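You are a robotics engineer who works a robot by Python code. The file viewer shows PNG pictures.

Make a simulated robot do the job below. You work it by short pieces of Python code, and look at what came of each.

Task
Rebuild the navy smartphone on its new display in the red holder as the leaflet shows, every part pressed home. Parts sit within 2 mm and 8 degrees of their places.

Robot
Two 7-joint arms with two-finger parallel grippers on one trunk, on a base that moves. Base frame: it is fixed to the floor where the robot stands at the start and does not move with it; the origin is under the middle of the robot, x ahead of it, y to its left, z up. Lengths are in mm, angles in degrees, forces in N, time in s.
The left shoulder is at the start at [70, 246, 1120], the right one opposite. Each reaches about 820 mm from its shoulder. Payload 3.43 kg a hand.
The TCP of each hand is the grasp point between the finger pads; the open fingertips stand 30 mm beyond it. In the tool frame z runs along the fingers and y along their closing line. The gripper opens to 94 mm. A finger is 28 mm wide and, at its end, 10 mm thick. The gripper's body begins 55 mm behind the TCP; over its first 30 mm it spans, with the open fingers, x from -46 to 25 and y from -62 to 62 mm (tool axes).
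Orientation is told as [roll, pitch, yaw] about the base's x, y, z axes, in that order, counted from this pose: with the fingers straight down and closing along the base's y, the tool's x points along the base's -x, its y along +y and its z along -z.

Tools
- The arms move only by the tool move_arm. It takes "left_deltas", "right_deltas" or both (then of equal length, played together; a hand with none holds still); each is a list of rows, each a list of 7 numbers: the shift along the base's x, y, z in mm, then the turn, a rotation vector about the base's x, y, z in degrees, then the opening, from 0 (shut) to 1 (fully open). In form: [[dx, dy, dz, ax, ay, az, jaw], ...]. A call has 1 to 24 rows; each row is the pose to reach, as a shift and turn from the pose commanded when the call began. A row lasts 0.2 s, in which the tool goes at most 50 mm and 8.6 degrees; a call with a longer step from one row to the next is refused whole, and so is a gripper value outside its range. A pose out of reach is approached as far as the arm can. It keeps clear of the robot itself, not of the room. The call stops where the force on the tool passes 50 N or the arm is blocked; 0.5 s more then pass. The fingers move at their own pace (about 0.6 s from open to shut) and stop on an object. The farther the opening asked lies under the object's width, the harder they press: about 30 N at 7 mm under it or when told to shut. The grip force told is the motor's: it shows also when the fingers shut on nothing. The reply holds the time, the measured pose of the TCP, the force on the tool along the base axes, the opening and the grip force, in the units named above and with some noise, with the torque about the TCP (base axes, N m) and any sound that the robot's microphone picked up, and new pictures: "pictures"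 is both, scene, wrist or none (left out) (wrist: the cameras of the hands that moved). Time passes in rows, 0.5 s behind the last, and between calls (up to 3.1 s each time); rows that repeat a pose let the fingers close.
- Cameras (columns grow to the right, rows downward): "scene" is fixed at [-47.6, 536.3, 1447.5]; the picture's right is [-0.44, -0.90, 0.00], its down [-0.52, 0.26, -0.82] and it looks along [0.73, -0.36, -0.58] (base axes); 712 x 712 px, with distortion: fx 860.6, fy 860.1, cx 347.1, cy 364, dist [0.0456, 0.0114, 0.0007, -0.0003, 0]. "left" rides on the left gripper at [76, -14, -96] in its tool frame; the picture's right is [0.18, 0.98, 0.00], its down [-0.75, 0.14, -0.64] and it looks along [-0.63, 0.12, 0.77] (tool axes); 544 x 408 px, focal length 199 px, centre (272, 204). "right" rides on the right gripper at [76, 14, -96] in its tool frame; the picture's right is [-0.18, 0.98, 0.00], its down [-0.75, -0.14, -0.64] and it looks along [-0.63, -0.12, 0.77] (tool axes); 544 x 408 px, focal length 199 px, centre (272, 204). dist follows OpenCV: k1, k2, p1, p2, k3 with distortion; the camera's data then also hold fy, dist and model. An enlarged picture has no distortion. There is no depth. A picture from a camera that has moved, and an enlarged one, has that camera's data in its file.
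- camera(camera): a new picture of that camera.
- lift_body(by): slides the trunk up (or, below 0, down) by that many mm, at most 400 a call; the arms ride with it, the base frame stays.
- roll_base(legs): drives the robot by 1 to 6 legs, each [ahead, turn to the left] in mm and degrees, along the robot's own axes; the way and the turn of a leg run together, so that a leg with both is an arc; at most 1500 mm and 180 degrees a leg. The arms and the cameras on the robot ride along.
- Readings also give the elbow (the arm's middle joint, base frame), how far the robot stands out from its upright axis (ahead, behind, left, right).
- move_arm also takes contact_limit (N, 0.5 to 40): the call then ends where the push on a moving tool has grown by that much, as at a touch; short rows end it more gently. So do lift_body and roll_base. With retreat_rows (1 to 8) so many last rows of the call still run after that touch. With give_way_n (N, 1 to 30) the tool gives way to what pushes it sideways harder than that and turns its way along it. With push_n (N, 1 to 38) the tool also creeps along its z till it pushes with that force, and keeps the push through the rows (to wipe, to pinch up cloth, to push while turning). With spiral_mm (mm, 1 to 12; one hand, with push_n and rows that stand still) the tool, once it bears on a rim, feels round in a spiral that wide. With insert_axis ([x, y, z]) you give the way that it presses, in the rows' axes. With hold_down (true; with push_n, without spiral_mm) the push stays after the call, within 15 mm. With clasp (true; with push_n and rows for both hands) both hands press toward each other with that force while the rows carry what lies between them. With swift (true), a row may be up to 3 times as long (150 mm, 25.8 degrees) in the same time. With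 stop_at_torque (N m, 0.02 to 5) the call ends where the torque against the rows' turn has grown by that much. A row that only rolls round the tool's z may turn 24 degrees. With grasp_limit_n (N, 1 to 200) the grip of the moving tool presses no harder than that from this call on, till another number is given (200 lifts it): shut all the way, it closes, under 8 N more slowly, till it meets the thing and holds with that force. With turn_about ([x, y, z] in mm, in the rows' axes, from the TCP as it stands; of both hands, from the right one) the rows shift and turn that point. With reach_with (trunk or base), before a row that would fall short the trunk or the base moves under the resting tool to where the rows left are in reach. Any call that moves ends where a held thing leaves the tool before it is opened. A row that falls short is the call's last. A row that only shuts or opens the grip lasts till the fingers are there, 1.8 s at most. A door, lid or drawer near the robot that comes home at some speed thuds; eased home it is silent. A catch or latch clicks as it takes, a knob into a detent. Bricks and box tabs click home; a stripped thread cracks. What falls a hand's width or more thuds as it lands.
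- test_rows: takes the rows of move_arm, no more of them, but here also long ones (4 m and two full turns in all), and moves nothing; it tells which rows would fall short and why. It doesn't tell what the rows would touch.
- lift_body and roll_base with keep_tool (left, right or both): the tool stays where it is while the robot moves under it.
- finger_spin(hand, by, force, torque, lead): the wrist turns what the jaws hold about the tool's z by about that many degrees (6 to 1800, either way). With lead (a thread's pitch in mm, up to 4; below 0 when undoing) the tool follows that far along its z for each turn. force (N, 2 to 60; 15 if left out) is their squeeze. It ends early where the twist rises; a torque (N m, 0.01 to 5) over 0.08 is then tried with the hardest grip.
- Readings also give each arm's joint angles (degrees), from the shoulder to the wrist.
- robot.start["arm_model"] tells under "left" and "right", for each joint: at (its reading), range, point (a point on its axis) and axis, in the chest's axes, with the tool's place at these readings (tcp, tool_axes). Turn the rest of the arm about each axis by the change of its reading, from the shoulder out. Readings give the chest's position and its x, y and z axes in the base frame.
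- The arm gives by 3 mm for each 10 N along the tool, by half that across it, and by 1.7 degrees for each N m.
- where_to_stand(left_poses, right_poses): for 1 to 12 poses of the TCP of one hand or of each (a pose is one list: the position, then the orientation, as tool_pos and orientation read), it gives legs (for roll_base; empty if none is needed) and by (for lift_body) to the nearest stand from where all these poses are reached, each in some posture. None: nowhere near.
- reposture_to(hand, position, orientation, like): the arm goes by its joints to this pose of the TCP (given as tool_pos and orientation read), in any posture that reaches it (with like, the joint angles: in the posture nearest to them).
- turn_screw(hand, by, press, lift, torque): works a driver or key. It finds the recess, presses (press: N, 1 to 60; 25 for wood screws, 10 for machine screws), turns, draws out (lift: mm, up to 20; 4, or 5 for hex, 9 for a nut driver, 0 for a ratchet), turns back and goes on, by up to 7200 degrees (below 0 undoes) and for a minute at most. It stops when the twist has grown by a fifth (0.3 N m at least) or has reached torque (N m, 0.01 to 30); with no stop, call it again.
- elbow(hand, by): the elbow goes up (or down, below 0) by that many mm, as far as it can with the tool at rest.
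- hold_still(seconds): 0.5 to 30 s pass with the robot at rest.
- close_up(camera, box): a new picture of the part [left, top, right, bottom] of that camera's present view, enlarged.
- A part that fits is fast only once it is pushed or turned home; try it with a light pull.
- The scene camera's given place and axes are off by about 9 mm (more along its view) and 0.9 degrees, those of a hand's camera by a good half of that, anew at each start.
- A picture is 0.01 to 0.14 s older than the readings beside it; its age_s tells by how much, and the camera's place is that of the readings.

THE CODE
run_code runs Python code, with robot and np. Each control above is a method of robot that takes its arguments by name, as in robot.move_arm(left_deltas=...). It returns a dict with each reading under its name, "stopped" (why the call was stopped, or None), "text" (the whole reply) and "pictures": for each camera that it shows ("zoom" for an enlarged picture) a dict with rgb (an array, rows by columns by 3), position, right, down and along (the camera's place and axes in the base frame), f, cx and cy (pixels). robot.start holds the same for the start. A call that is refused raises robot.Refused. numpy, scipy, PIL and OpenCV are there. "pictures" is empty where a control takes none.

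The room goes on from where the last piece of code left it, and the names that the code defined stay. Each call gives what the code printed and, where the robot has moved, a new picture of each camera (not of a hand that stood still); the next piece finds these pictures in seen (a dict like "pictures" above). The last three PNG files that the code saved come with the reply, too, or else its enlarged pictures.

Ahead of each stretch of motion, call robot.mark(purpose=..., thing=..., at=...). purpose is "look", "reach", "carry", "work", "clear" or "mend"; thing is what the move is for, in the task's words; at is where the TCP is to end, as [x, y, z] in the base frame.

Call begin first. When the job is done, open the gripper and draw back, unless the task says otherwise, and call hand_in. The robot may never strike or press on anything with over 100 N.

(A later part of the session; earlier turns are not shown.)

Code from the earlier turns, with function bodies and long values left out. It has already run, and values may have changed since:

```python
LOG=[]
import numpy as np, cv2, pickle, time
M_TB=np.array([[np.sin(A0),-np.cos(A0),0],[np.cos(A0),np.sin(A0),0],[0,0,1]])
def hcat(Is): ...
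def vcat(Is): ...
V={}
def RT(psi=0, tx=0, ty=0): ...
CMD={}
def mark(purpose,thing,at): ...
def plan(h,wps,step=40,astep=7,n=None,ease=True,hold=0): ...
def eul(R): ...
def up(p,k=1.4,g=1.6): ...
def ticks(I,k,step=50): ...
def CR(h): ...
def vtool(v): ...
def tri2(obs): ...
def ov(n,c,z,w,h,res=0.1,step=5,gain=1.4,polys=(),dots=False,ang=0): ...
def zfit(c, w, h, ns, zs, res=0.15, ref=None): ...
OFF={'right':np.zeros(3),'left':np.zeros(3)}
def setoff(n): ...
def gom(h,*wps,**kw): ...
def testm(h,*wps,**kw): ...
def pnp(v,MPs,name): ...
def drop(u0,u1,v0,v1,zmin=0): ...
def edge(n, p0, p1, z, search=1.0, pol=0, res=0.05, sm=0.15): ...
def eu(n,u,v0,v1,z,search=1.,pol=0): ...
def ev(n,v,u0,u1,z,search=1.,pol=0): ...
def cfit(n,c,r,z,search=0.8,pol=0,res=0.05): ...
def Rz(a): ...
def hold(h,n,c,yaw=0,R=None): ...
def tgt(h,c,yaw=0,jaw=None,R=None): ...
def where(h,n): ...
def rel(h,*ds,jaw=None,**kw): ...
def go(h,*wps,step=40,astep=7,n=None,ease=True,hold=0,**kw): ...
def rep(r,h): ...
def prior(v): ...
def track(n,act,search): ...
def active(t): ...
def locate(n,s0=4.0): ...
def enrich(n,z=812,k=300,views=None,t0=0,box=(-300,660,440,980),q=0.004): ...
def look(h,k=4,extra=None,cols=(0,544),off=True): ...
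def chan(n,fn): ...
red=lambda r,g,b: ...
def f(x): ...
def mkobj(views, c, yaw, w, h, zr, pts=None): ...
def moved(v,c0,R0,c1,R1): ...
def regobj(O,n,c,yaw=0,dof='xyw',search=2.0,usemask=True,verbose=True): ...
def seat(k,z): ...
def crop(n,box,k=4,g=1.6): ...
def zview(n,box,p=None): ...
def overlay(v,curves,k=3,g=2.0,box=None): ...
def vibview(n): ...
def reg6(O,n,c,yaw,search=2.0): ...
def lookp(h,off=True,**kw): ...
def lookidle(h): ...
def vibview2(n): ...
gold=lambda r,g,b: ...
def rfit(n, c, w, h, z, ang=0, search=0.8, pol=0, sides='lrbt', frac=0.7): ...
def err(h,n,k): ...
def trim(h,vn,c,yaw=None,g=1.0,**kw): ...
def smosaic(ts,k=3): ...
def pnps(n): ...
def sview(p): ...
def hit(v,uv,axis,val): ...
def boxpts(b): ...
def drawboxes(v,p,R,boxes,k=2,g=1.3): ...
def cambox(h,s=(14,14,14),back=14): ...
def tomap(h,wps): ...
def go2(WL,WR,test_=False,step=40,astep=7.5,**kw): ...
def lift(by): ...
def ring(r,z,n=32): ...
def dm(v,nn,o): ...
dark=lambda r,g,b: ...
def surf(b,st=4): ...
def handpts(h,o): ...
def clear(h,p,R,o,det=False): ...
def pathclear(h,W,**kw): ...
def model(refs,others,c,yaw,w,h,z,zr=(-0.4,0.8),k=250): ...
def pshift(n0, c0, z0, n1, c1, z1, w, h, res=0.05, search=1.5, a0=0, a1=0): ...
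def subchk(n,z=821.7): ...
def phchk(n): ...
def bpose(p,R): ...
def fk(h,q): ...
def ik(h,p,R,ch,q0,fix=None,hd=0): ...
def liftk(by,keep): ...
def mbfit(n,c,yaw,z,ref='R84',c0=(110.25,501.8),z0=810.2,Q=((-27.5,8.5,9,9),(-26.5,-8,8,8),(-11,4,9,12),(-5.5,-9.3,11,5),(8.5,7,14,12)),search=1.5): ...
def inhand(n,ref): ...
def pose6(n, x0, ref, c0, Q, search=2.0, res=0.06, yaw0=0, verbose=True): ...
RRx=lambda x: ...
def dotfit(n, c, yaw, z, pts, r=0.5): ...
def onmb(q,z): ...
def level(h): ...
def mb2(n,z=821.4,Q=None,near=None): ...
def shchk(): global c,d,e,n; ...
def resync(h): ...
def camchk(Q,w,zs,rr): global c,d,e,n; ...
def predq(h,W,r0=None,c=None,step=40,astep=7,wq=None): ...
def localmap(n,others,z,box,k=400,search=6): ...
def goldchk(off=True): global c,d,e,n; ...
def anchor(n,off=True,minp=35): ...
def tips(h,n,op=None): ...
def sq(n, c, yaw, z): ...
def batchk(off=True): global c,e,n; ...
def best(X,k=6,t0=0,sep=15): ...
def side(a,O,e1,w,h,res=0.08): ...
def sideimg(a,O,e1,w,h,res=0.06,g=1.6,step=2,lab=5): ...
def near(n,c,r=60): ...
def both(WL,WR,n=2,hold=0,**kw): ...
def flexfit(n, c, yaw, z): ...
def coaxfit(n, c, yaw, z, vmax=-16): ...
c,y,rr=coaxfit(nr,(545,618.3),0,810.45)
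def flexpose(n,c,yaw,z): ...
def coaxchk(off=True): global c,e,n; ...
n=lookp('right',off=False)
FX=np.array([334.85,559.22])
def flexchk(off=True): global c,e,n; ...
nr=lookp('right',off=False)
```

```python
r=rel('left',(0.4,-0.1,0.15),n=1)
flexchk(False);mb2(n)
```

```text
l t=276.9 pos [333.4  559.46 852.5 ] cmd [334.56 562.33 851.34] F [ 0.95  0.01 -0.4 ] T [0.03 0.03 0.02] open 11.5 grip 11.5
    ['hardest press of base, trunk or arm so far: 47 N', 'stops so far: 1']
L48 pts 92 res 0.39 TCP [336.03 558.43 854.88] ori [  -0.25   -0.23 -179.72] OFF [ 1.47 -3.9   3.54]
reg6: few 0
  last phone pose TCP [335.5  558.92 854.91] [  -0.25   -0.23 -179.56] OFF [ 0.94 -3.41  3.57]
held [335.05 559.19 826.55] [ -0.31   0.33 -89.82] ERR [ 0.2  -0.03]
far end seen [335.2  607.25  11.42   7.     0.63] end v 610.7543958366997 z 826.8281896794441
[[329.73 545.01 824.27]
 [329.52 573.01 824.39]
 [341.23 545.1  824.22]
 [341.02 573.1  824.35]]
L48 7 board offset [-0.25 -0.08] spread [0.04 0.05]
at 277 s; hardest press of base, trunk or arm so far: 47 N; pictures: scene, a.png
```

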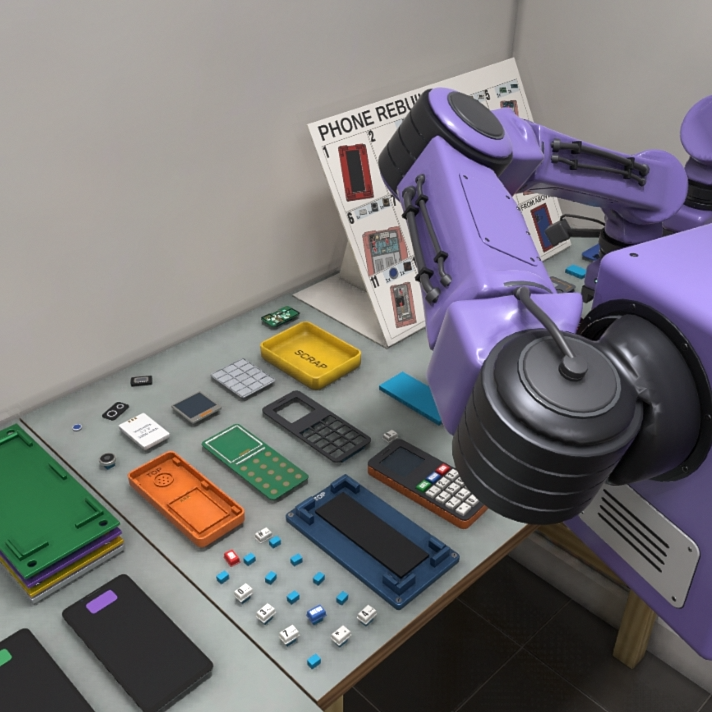

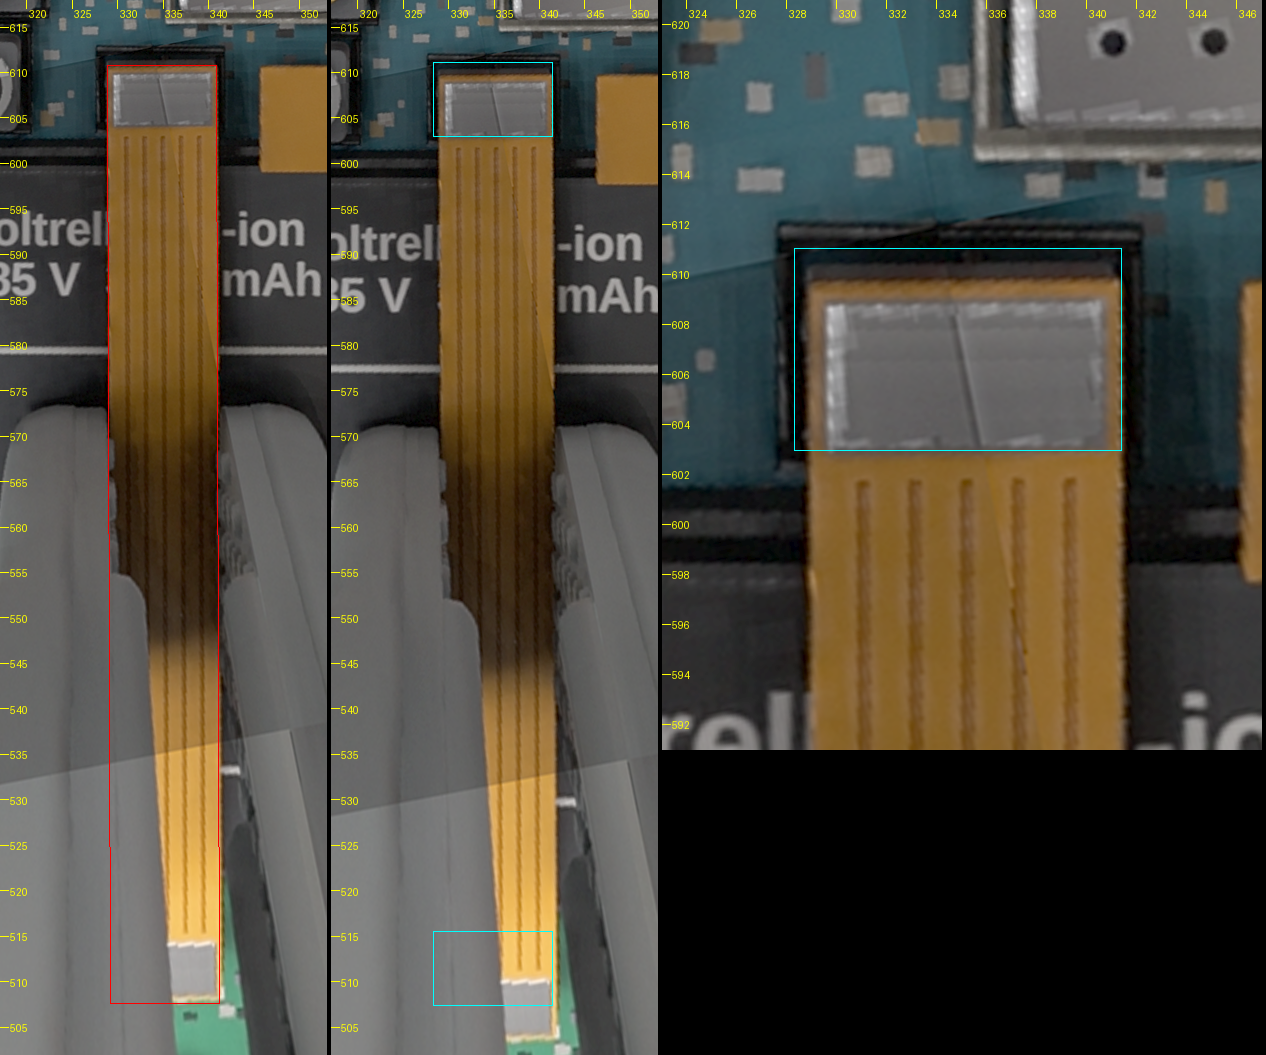

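```python
mark('clear','flex cable',(335.2,559,859.5))
r=rel('left',(0,0,0),jaw=17,n=1,hold=1,grasp_limit_n=200)
p=CMD['left']['p']
r=go('left',(p+[-0.2,0,4.8],None,17),(p+[-0.4,0.1,5],None,0),n=3,hold=1)
n=lookp('left');nr=lookp('right',off=False);print(tips('left',n))
vcat([hcat([ov(a,q,826.5,24,16,0.04,2,1.5) for a in(n,nr)]) for q in((335,607),(334.9,511))]).save('a.png')
```

```text
l t=277.6 pos [333.62 559.49 852.3 ] cmd [334.56 562.33 851.34] F [ 0.1  -0.03  0.3 ] T [ 0.01 -0.01 -0.01] open 17.5 grip 0.2
    ['hardest press of base, trunk or arm so far: 47 N', 'stops so far: 1']
l t=279.1 pos [332.46 558.5  858.7 ] cmd [334.16 562.43 856.34] F [ 0.29 -0.09 -0.7 ] T [0.02 0.02 0.04] open 0.0 grip 21.8
    ['hardest press of base, trunk or arm so far: 47 N', 'stops so far: 1']
L49 pts 94 res 0.33 TCP [335.21 558.07 860.52] ori [  -0.29   -0.28 -179.75] OFF [ 1.05 -4.36  4.18]
reg6: few 1
  last phone pose TCP [334.68 558.55 860.55] [  -0.29   -0.28 -179.59] OFF [ 0.52 -3.88  4.21]
R135 pts 14 res 0.29 TCP [482.35 547.48 884.6 ] ori [ 0.48  0.04 -0.21] OFF [ 1.95 -3.52  3.4 ]
reg6: few 1
  last phone pose TCP [481.85 548.38 884.63] [ 0.48  0.04 -0.05] OFF [ 1.45 -2.62  3.43]
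[[334.63 544.71 829.88]
 [334.43 572.71 830.02]
 [334.63 544.71 829.88]
 [334.43 572.71 830.02]]
at 279 s; hardest press of base, trunk or arm so far: 47 N; pictures: scene, left, a.png
```

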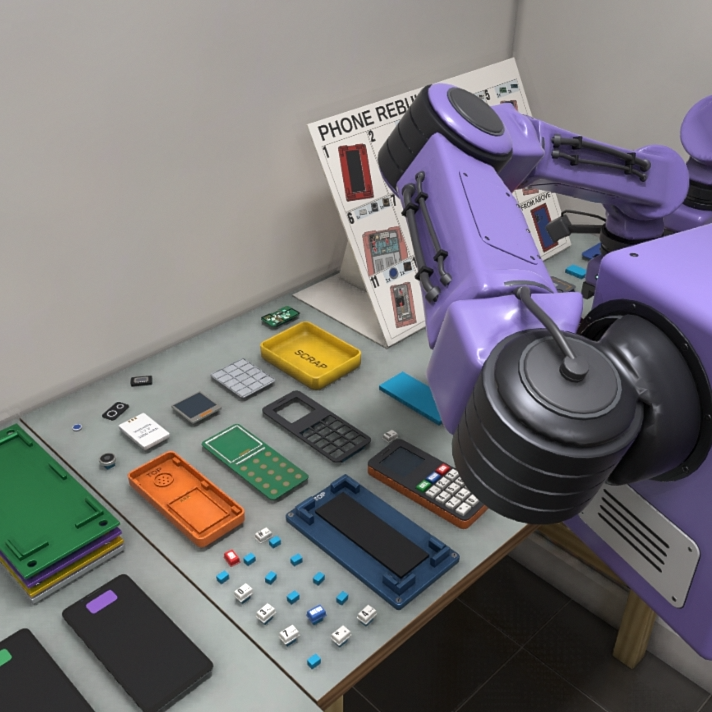

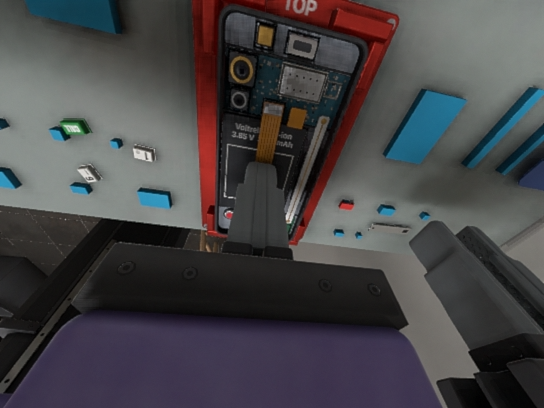

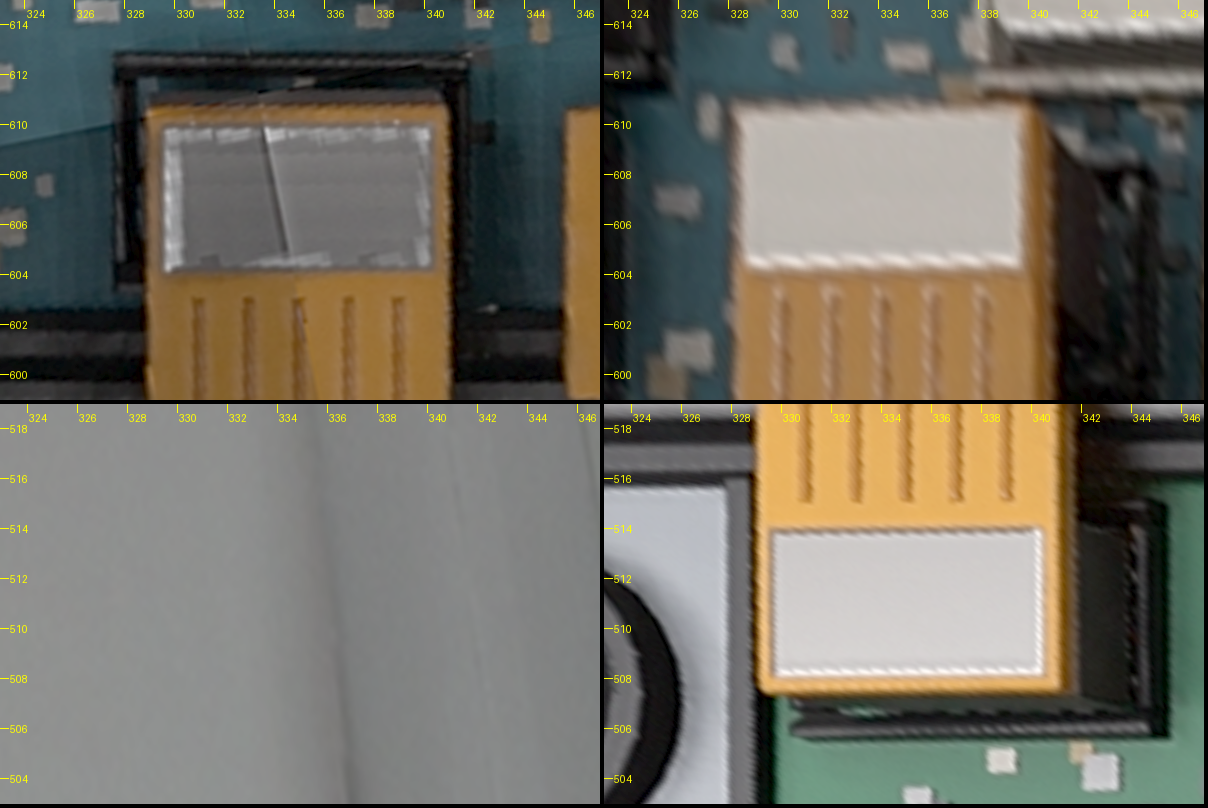

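```python
mark('work','flex cable',(335,559,855.8))
r=rel('left',(0.1,0.3,-3.2),(0.1,0.3,-11.5),n=6,contact_limit=15)
n=lookp('left',off=False);nr=lookp('right',off=False);print(tips('left',n));mb2(n)
vcat([hcat([ov(a,q,825.4,24,16,0.04,2,1.5) for a in(n,nr)]) for q in((335,607),(334.9,511))]).save('a.png')
```

```text
l t=281.1 pos [332.89 559.83 852.2 ] cmd [334.26 562.73 849.4 ] F [0.75 1.33 1.4 ] T [-0.01 -0.03  0.02] open 0.0 grip 22.2
    ['heard: snap', 'hardest press of base, trunk or arm so far: 47 N', 'stops so far: 1', "stopped in row 6 (left hand): the force on the tool changed by as much as was asked; the commanded pose now lies on the row's line, as far along as the tool got"]
L50 pts 93 res 0.41 TCP [335.6  558.54 855.79] ori [  -0.17   -0.32 -179.78] OFF [ 1.34 -4.19  6.39]
reg6: few 1
  last phone pose TCP [335.07 559.03 855.82] [  -0.17   -0.32 -179.62] OFF [ 0.81 -3.7   6.42]
R136 pts 14 res 0.29 TCP [482.3  547.42 884.54] ori [ 0.48  0.04 -0.21] OFF [ 1.9  -3.58  3.34]
reg6: few 0
  last phone pose TCP [481.8  548.32 884.57] [ 0.48  0.04 -0.05] OFF [ 1.4  -2.68  3.37]
[[334.99 545.12 825.18]
 [334.81 573.12 825.26]
 [334.99 545.12 825.18]
 [334.81 573.12 825.26]]
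L50 7 board offset [-0.21 -0.05] spread [0.05 0.05]
at 281 s; hardest press of base, trunk or arm so far: 47 N; pictures: scene, left, a.png
```

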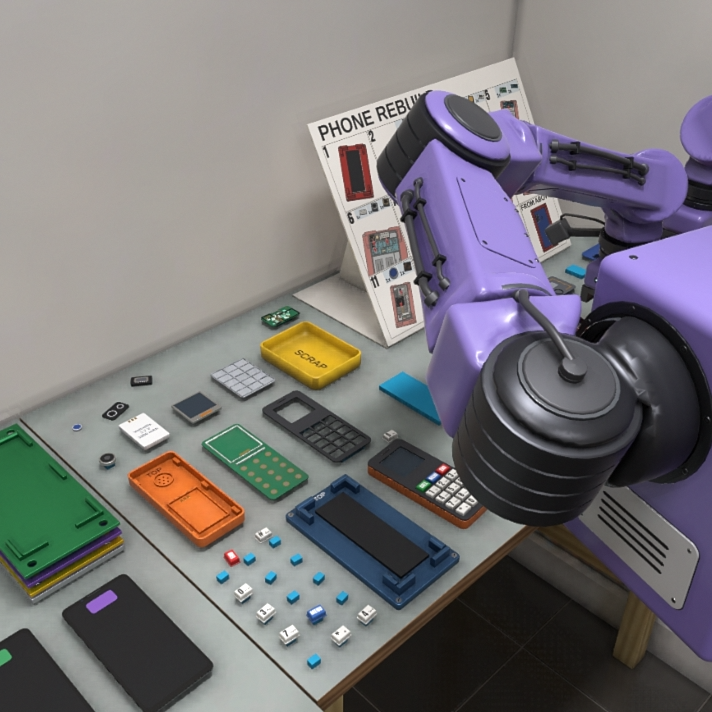

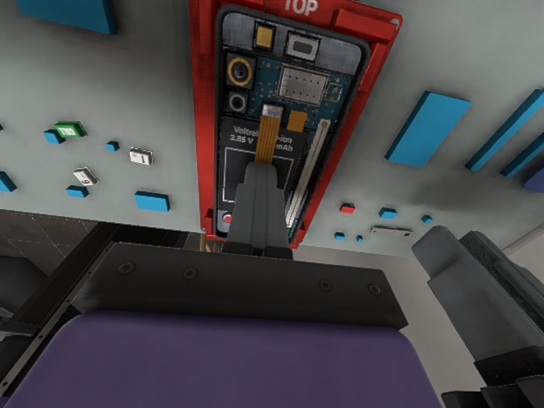

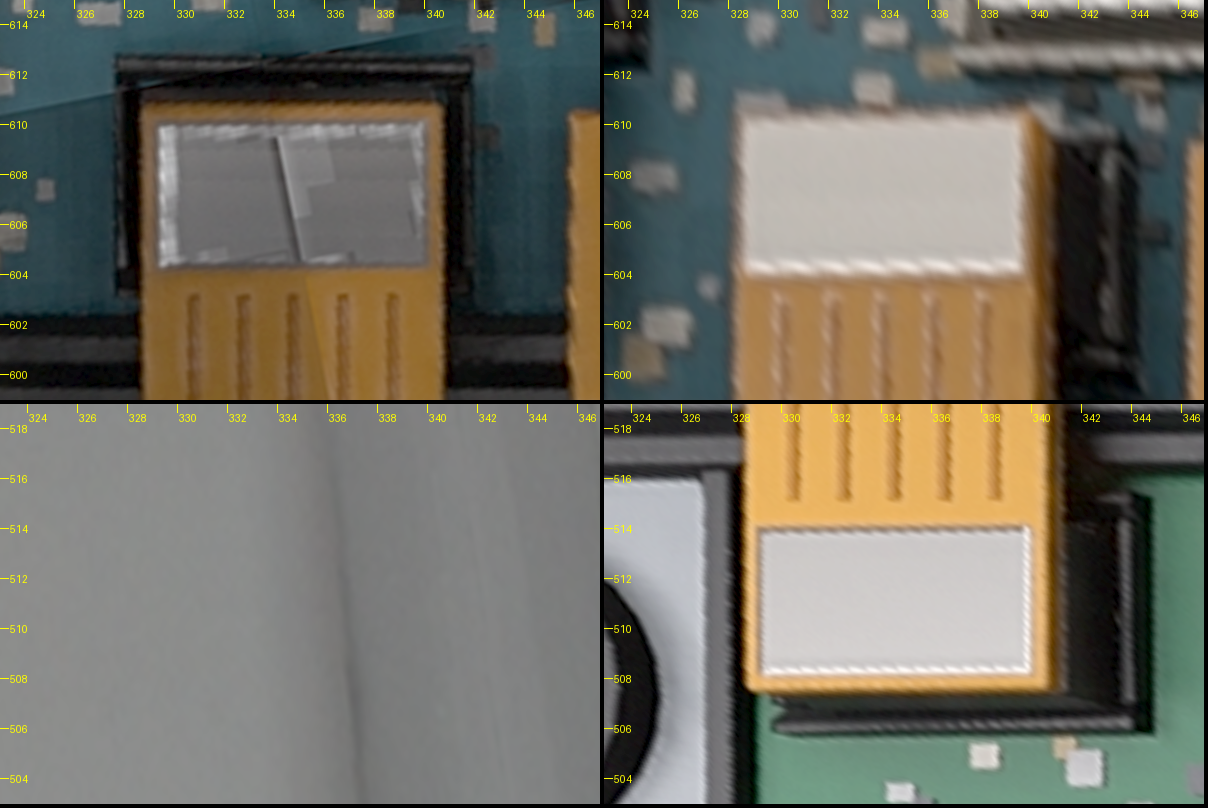

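```python
vs=best((-108.5,937,806),6);vc=best((425,528,811),8)
vcat([hcat([ov(a,(-108.5,937),806,40,36,0.08,5,1.6) for a in vs[:4]]),hcat([ov(a,(425,528),811.5,20,20,0.04,2,1.5) for a in vc[:4]]),hcat([ov(a,(425,528),811.5,20,20,0.04,2,1.5) for a in vc[4:8]])]).resize((1900,1380)).save('a.png')
hcat([ov(a,(350,500),822.5,58,36,0.06,2,1.5) for a in('R132','R136')]).save('b.png')
```

```text
L41 0.095 [-90. 900. 929.]
L38 0.131 [-91. 893. 970.]
L5 0.325 [-196.  853. 1041.]
L2 0.551 [ -26.  750. 1219.]
L1 0.681 [ -57.  653. 1220.]
L0 0.9 [-106.  501. 1220.]
R63 0.106 [325. 554. 945.]
R46 0.108 [306. 555. 945.]
R117 0.118 [400. 541. 965.]
R103 0.12 [329. 539. 945.]
R57 0.15 [339. 485. 943.]
R10 0.167 [321. 492. 933.]
R132 0.176 [362. 485. 946.]
R13 0.181 [321. 489. 948.]
at 281 s; hardest press of base, trunk or arm so far: 47 N; pictures: a.png, b.png
```

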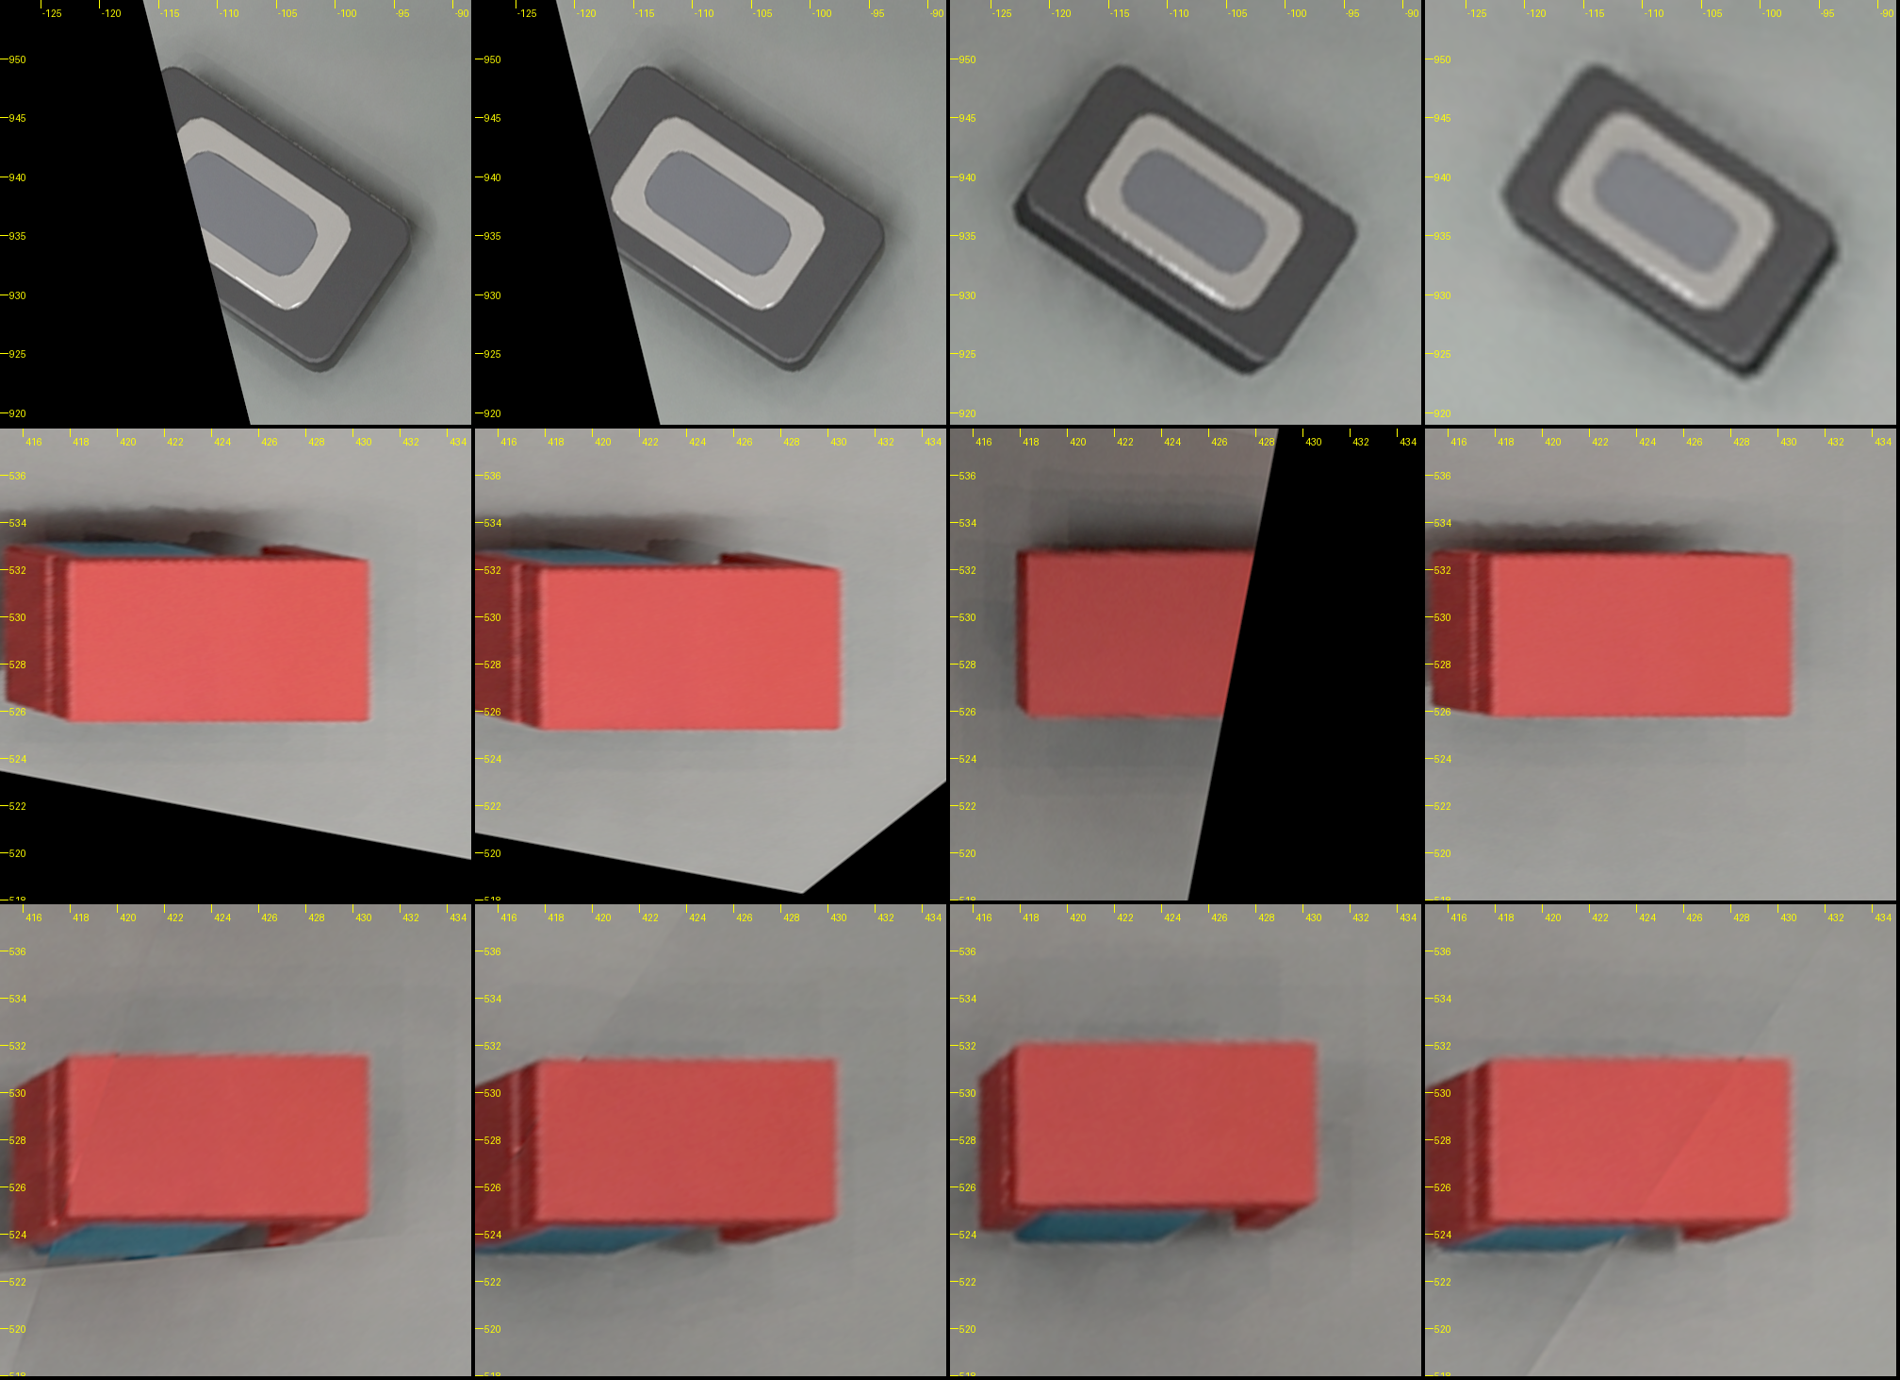

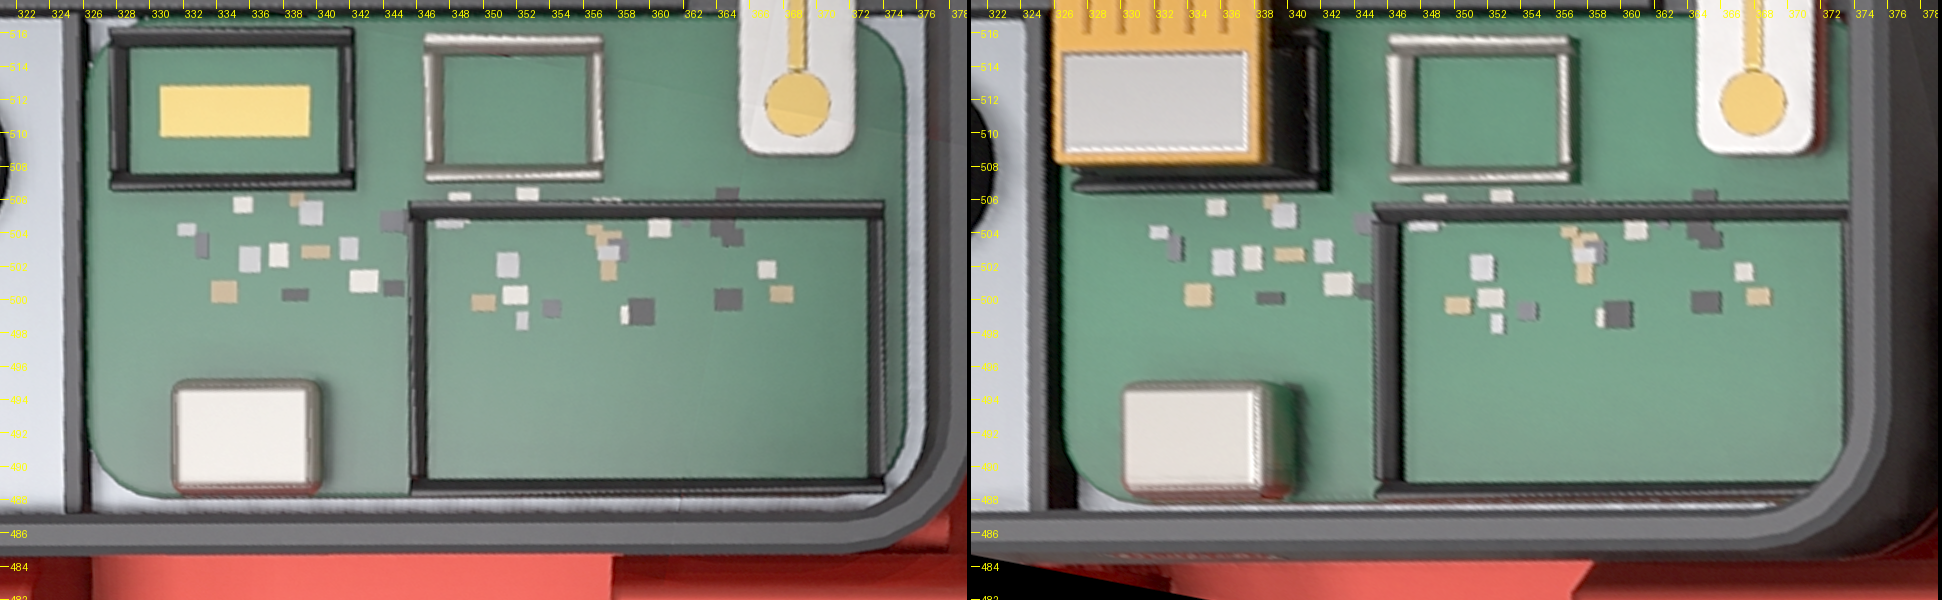

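```python
for a in('L38','L5','L2','L41'):
    print(a,rfit(a,(-108,937),16.5,10.8,806,-33,0.8,pol=1).round(2),rfit(a,(-108,937),26,15,806,-33,0.8,sides='rt').round(2))
print(zfit((-107,936),14,12,['L38','L5','L2'],np.arange(803,809,0.1)))
SPK=np.array([-107.9,936.9]);ys=-33.5
for off,ty in((6,-4),(8,-4),(8,-5),(10,-4),(6,-6),(8,-3)):
    R=RT(ys,0,ty);tip=np.r_[SPK+Rz(ys)[:2,:2]@[0,-off],804.6];p=tip-R@[0,0,30.6]
    print(off,ty,p.round(1),{k:v[2] for k,v in clear('left',p,R,32,True).items()})
print(robot.start['arm_model']['left'])
```

```text
L38 [-107.88  936.88   17.01   10.07  -33.99] [-107.12  937.02   26.     15.    -29.66]
L5 [-107.82  936.99   17.13   10.29  -34.16] [-108.07  936.89   26.     15.    -34.24]
L2 [-108.07  937.11   17.26   10.29  -34.16] [-107.06  936.24   26.     15.    -33.96]
L41 [-107.59  936.75   16.56   10.02  -32.41] [-106.97  937.07   26.     15.    -33.37]
(806.3, 0.92)
6 -4 [-112.4  930.1  835.1] {'tips': np.float64(20.1), 'fing': np.float64(18.8), 'body': np.float64(4.9), 'block': np.float64(4.8), 'ring': np.float64(16.2), 'wrist': np.float64(9.6), 'cam': np.float64(110.7)}
8 -4 [-113.5  928.4  835.1] {'tips': np.float64(21.8), 'fing': np.float64(20.4), 'body': np.float64(6.6), 'block': np.float64(6.5), 'ring': np.float64(17.8), 'wrist': np.float64(11.3), 'cam': np.float64(112.4)}
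8 -5 [-113.8  928.   835.1] {'tips': np.float64(21.8), 'fing': np.float64(20.8), 'body': np.float64(7.8), 'block': np.float64(7.9), 'ring': np.float64(19.8), 'wrist': np.float64(14.4), 'cam': np.float64(114.2)}
10 -4 [-114.6  926.8  835.1] {'tips': np.float64(23.4), 'fing': np.float64(22.1), 'body': np.float64(8.2), 'block': np.float64(8.2), 'ring': np.float64(19.5), 'wrist': np.float64(12.9), 'cam': np.float64(114.0)}
6 -6 [-113.   929.2  835. ] {'tips': np.float64(20.1), 'fing': np.float64(19.5), 'body': np.float64(7.4), 'block': np.float64(7.6), 'ring': np.float64(20.2), 'wrist': np.float64(15.8), 'cam': np.float64(114.4)}
8 -3 [-113.2  928.9  835.2] {'tips': np.float64(21.8), 'fing': np.float64(20.1), 'body': np.float64(5.1), 'block': np.float64(5.1), 'ring': np.float64(15.8), 'wrist': np.float64(8.2), 'cam': np.float64(110.5)}
{'at': [159.71, 6.07, 2.3, 86.68, 18.65, -87.11, 27.46], 'range': [[-66.0, 170.0], [-23.0, 147.0], [-147.0, 147.0], [2.0, 144.0], [-164.0, 164.0], [-164.0, 164.0], [-172.0, 172.0]], 'point': [[69.9, 177.1, 0.1], [69.9, 246.3, 0.1], [99.8, 255.5, 81.1], [197.5, 275.7, 260.0], [308.5, 275.3, 257.4], [526.2, 267.6, 191.9], [526.2, 267.6, 136.9]], 'axis': [[0.0, -1.0, 0.0], [-0.938, 0.0, 0.3466], [-0.3446, -0.1058, -0.9327], [0.0011, 0.9936, -0.1131], [-0.9571, 0.0338, 0.2878], [-0.3993, -0.7684, 0.5001], [-0.0002, 0.0, 1.0]], 'slides': [False, False, False, False, False, False, False], 'tcp': [526.2, 267.6, 1.9], 'tool_axes': [[-1.0, -0.0001, -0.0002], [-0.0001, 1.0, 0.0], [0.0002, 0.0, -1.0]]}
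at 281 s; hardest press of base, trunk or arm so far: 47 N; pictures: none, as the robot has not moved
```

```python
ys=-34.1;SPK=np.array([-107.9,936.95]);RS=RT(ys,0,-4)
def spose(zt): return np.r_[SPK+Rz(ys)[:2,:2]@[0,-8],zt]-RS@[0,0,30.6]
OFF['left']=np.array([1.2,-4.4,4.2]);OFF['right']=np.array([1.8,-3.5,3.6])
WL=[((333,561,875),RT(-178),0),((250,620,912),RT(-150),10),((60,770,920),RT(-95),25),((-85,895,895),RT(-45,0,-3),32),(spose(826)+[0,-2,0],RS,32),(spose(813),RS,32)]
WR=[((478,547,884),RT(0),19),((432,540.5,868),RT(0),19),((424.9,539.5,849),RT(0),19)]
print(predq('left',WL+[((-60,860,910),RT(-30),26),((150,650,915),RT(-15),26),((360,489,860),RT(0,0,-4),26)]).round(0)[::3]);print(np.round(pathclear('left',WL)))
go2(WL,WR,test_=True)
print(robot.where_to_stand(left_poses=[bpose(np.array([360,487,859.])-OFF['left'],RT(0,0,-4))]) if True else '')
```

```text
[[  10.  589. 1170.  109.  -12.   69.   80.  -41.  -83.  -54.]
 [ -31.  599. 1201.  115.   -4.   67.   87.  -38.  -82.  -43.]
 [ -82.  607. 1222.  120.    6.   62.   94.  -37.  -79.  -33.]
 [-133.  609. 1234.  124.   16.   55.   98.  -36.  -77.  -25.]
 [-178.  605. 1237.  127.   24.   48.   98.  -35.  -77.  -18.]
 [-209.  600. 1235.  129.   30.   41.   94.  -33.  -77.  -11.]
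 [-229.  599. 1227.  129.   34.   35.   88.  -31.  -76.   -3.]
 [-235.  606. 1210.  125.   35.   31.   77.  -28.  -76.    4.]
 [-221.  628. 1163.  113.   33.   30.   61.  -25.  -72.    7.]
 [-221.  598. 1233.  130.   31.   26.   82.  -24.  -75.   26.]
 [-195.  578. 1271.  138.   24.   26.   98.  -24.  -67.   42.]
 [-142.  559. 1298.  142.   13.   31.  107.  -21.  -60.   58.]
 [ -80.  534. 1310.  144.    1.   39.  107.  -15.  -56.   71.]
 [ -12.  503. 1302.  145.  -14.   46.  102.  -10.  -53.   84.]
 [  49.  469. 1273.  143.  -28.   50.   90.   -5.  -54.   95.]]
[99. 99. 99. 99. 99. 99. 99. 99. 99. 96. 99. 99. 99. 99. 99. 99. 99. 96. 81. 67. 53. 40. 26. 12.  6.]
24 every row is in reach
{'stopped': None, 'text': 'legs: [[0.0, -90.0], [75.0, 0.0], [0.0, 90.0]]\nby: 0.0', 'legs': [[0.0, -90.0], [75.0, 0.0], [0.0, 90.0]], 'by': 0.0, 'pictures': {}}
at 281 s; hardest press of base, trunk or arm so far: 47 N; pictures: scene
```

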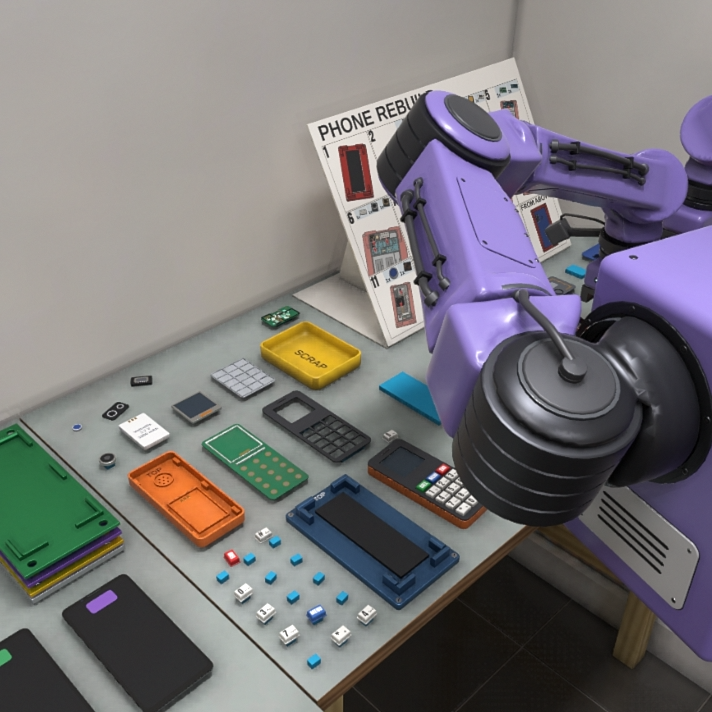

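```python
for p,R in(((360,507.3,859),RT(-180,0,-4)),((360,499,859),RT(-180,0,0)),((360,497,859),RT(0,0,0)),((360,505,859),RT(0,0,0))):
    print(p,robot.where_to_stand(left_poses=[bpose(np.array(p,float)-OFF['left'],R)])['text'].replace('\n',' '))
testm('left',((340,550,880),RT(-180)),((360,507.3,875),RT(-180,0,-4)),((360,507.3,859),RT(-180,0,-4)))
print(M_TB@np.array(LOG[-1]['chest position']),LOG[-1]['robot x, y, heading'],[l for l in LOG[-1]['text'].split('\n') if l.startswith('stands')])
print(predq('left',[((340,550,880),RT(-180)),((360,507.3,875),RT(-180,0,-4)),((360,507.3,859),RT(-180,0,-4))]).round(0))
```

```text
(360, 507.3, 859) legs: [[75.0, 0.0]] by: 0.0
(360, 499, 859) legs: [[0.0, -90.0], [75.0, 0.0], [0.0, 90.0]] by: 0.0
(360, 497, 859) legs: [[75.0, 0.0]] by: 0.0
(360, 505, 859) legs: [[75.0, 0.0]] by: 0.0
3 every row is in reach
[  72.21  222.58 1088.8 ] [234.0, -2.4, 2.3] ['stands out: [493.0, 272.0, 312.0, 372.0]']
[[  17.  584. 1169.  109.  -14.   70.   79.  -41.  -84.  -56.]
 [  35.  572. 1162.  108.  -18.   71.   76.  -39.  -84.  -54.]
 [  40.  571. 1151.  106.  -19.   70.   75.  -40.  -82.  -54.]]
at 281 s; hardest press of base, trunk or arm so far: 47 N; pictures: scene
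```

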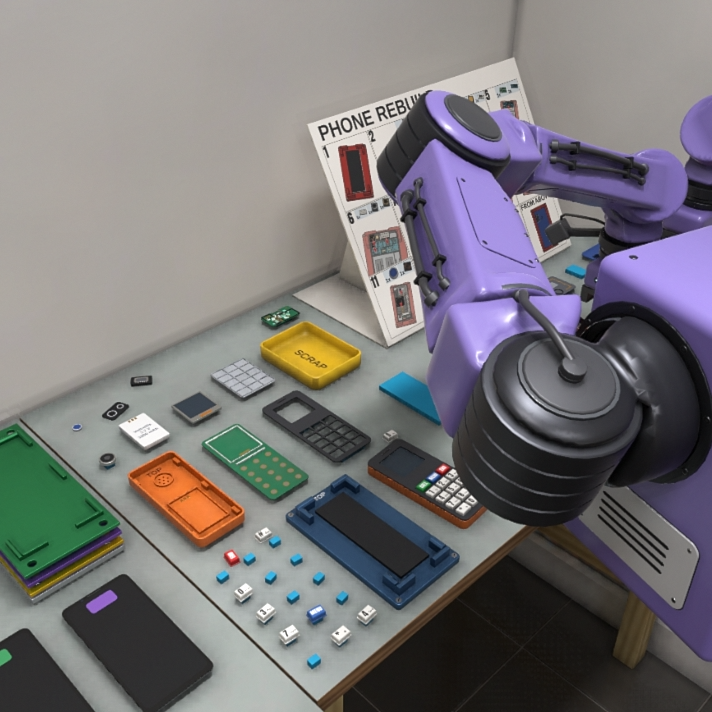

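```python
RS=RT(ys,0,-2.5)
def spose(zt): return np.r_[SPK+Rz(ys)[:2,:2]@[0,-11],zt]-RS@[0,0,30.6]
print({k:v[2] for k,v in clear('left',spose(804.6),RS,32,True).items()})
WL=[((333,561,875),RT(-178),0),((250,620,912),RT(-150),10),((60,770,920),RT(-95),25),((-85,890,895),RT(-45,0,-2),32),(spose(828)+[0,-5,0],RS,32),(spose(815)+[0,-2.5,0],RS,32)]
print(np.round(pathclear('left',WL,astep=7.5)))
a,_=plan('left',tomap('left',WL),n=24);b,_=plan('right',tomap('right',WR),n=24)
print([round(float(np.linalg.norm((CMD['left']['p']+M_TB@np.array(x[:3])-CMD['right']['p']-M_TB@np.array(y[:3]))[:2]))) for x,y in zip(a,b)][:8])
go2(WL,WR,test_=True)
```

```text
{'tips': np.float64(24.0), 'fing': np.float64(22.1), 'body': np.float64(6.4), 'block': np.float64(7.0), 'ring': np.float64(17.2), 'wrist': np.float64(9.0), 'cam': np.float64(111.4)}
[99. 99. 99. 99. 99. 99. 99. 99. 99. 95. 99. 99. 99. 99. 99. 99. 99. 87. 73. 59. 45. 31. 16.  9.]
[150, 161, 178, 200, 224, 246, 269, 294]
24 every row is in reach
at 281 s; hardest press of base, trunk or arm so far: 47 N; pictures: scene
```

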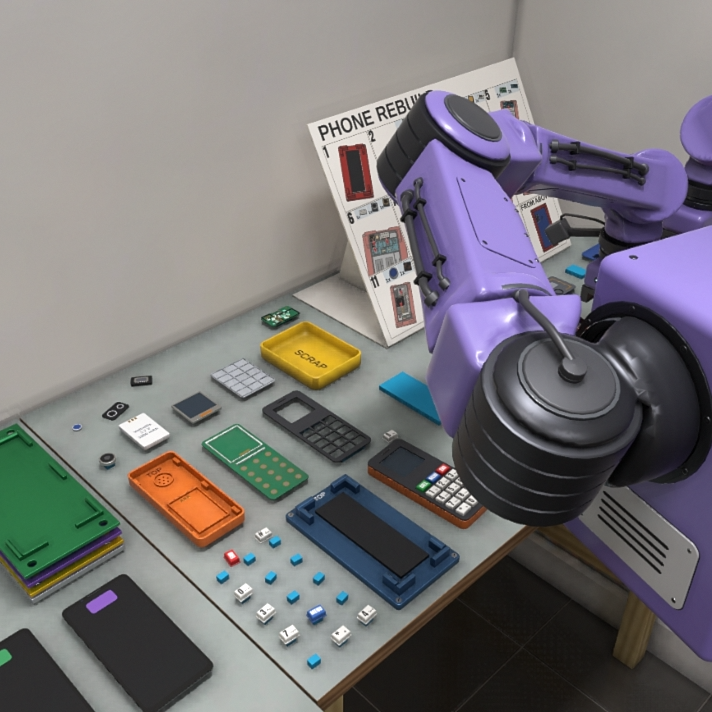

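```python
mark('reach','speaker and red cap',spose(815))
r=go2(WL,WR)
nl=look('left');nr=look('right')
print(clear('left',*vtool(V[nl]),32,True))
print(rfit(nl,SPK,17,10.1,806.2,ys,1.5,pol=1))
hcat([ov(nl,(-112,925),806.1,70,70,0.08,5,1.5),ov(nr,(425,530),811.3,44,50,0.06,2,1.5)]).save('a.png')
```

```text
l t=286.5 pos [-119.29  925.98  843.2 ] cmd [-116.02  928.64  841.37] F [-0.38  0.12  0.  ] T [-0.01  0.    0.01] open 31.4 grip 0.0
    ['hardest press of base, trunk or arm so far: 47 N', 'stops so far: 1']
r t=286.5 pos [422.92 539.83 846.4 ] cmd [423.1 543.  845.4] F [ 0.74 -1.29 -0.1 ] T [-0.01 -0.05  0.01] open 18.8 grip 0.1
    ['hardest press of base, trunk or arm so far: 47 N', 'stops so far: 1']
L51 pts 56 res 0.25 TCP [-114.75  924.38  845.71] ori [  1.59  -0.72 -34.47] OFF [ 1.26 -4.26  4.34]
R137 pts 17 res 0.27 TCP [425.26 539.91 848.26] ori [-0.12 -0.35 -0.29] OFF [ 2.16 -3.09  2.86]
{'tips': (np.float64(743.6), np.float64(99.0), np.float64(26.9)), 'fing': (np.float64(740.1), np.float64(99.0), np.float64(24.4)), 'body': (np.float64(722.0), np.float64(99.0), np.float64(7.0)), 'block': (np.float64(736.9), np.float64(99.0), np.float64(8.2)), 'ring': (np.float64(738.6), np.float64(99.0), np.float64(17.4)), 'wrist': (np.float64(729.5), np.float64(99.0), np.float64(7.7)), 'cam': (np.float64(792.0), np.float64(99.0), np.float64(111.5))}
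[-107.94  936.94   17.07   10.2   -34.1 ]
at 286 s; hardest press of base, trunk or arm so far: 47 N; pictures: scene, right, left, a.png
```

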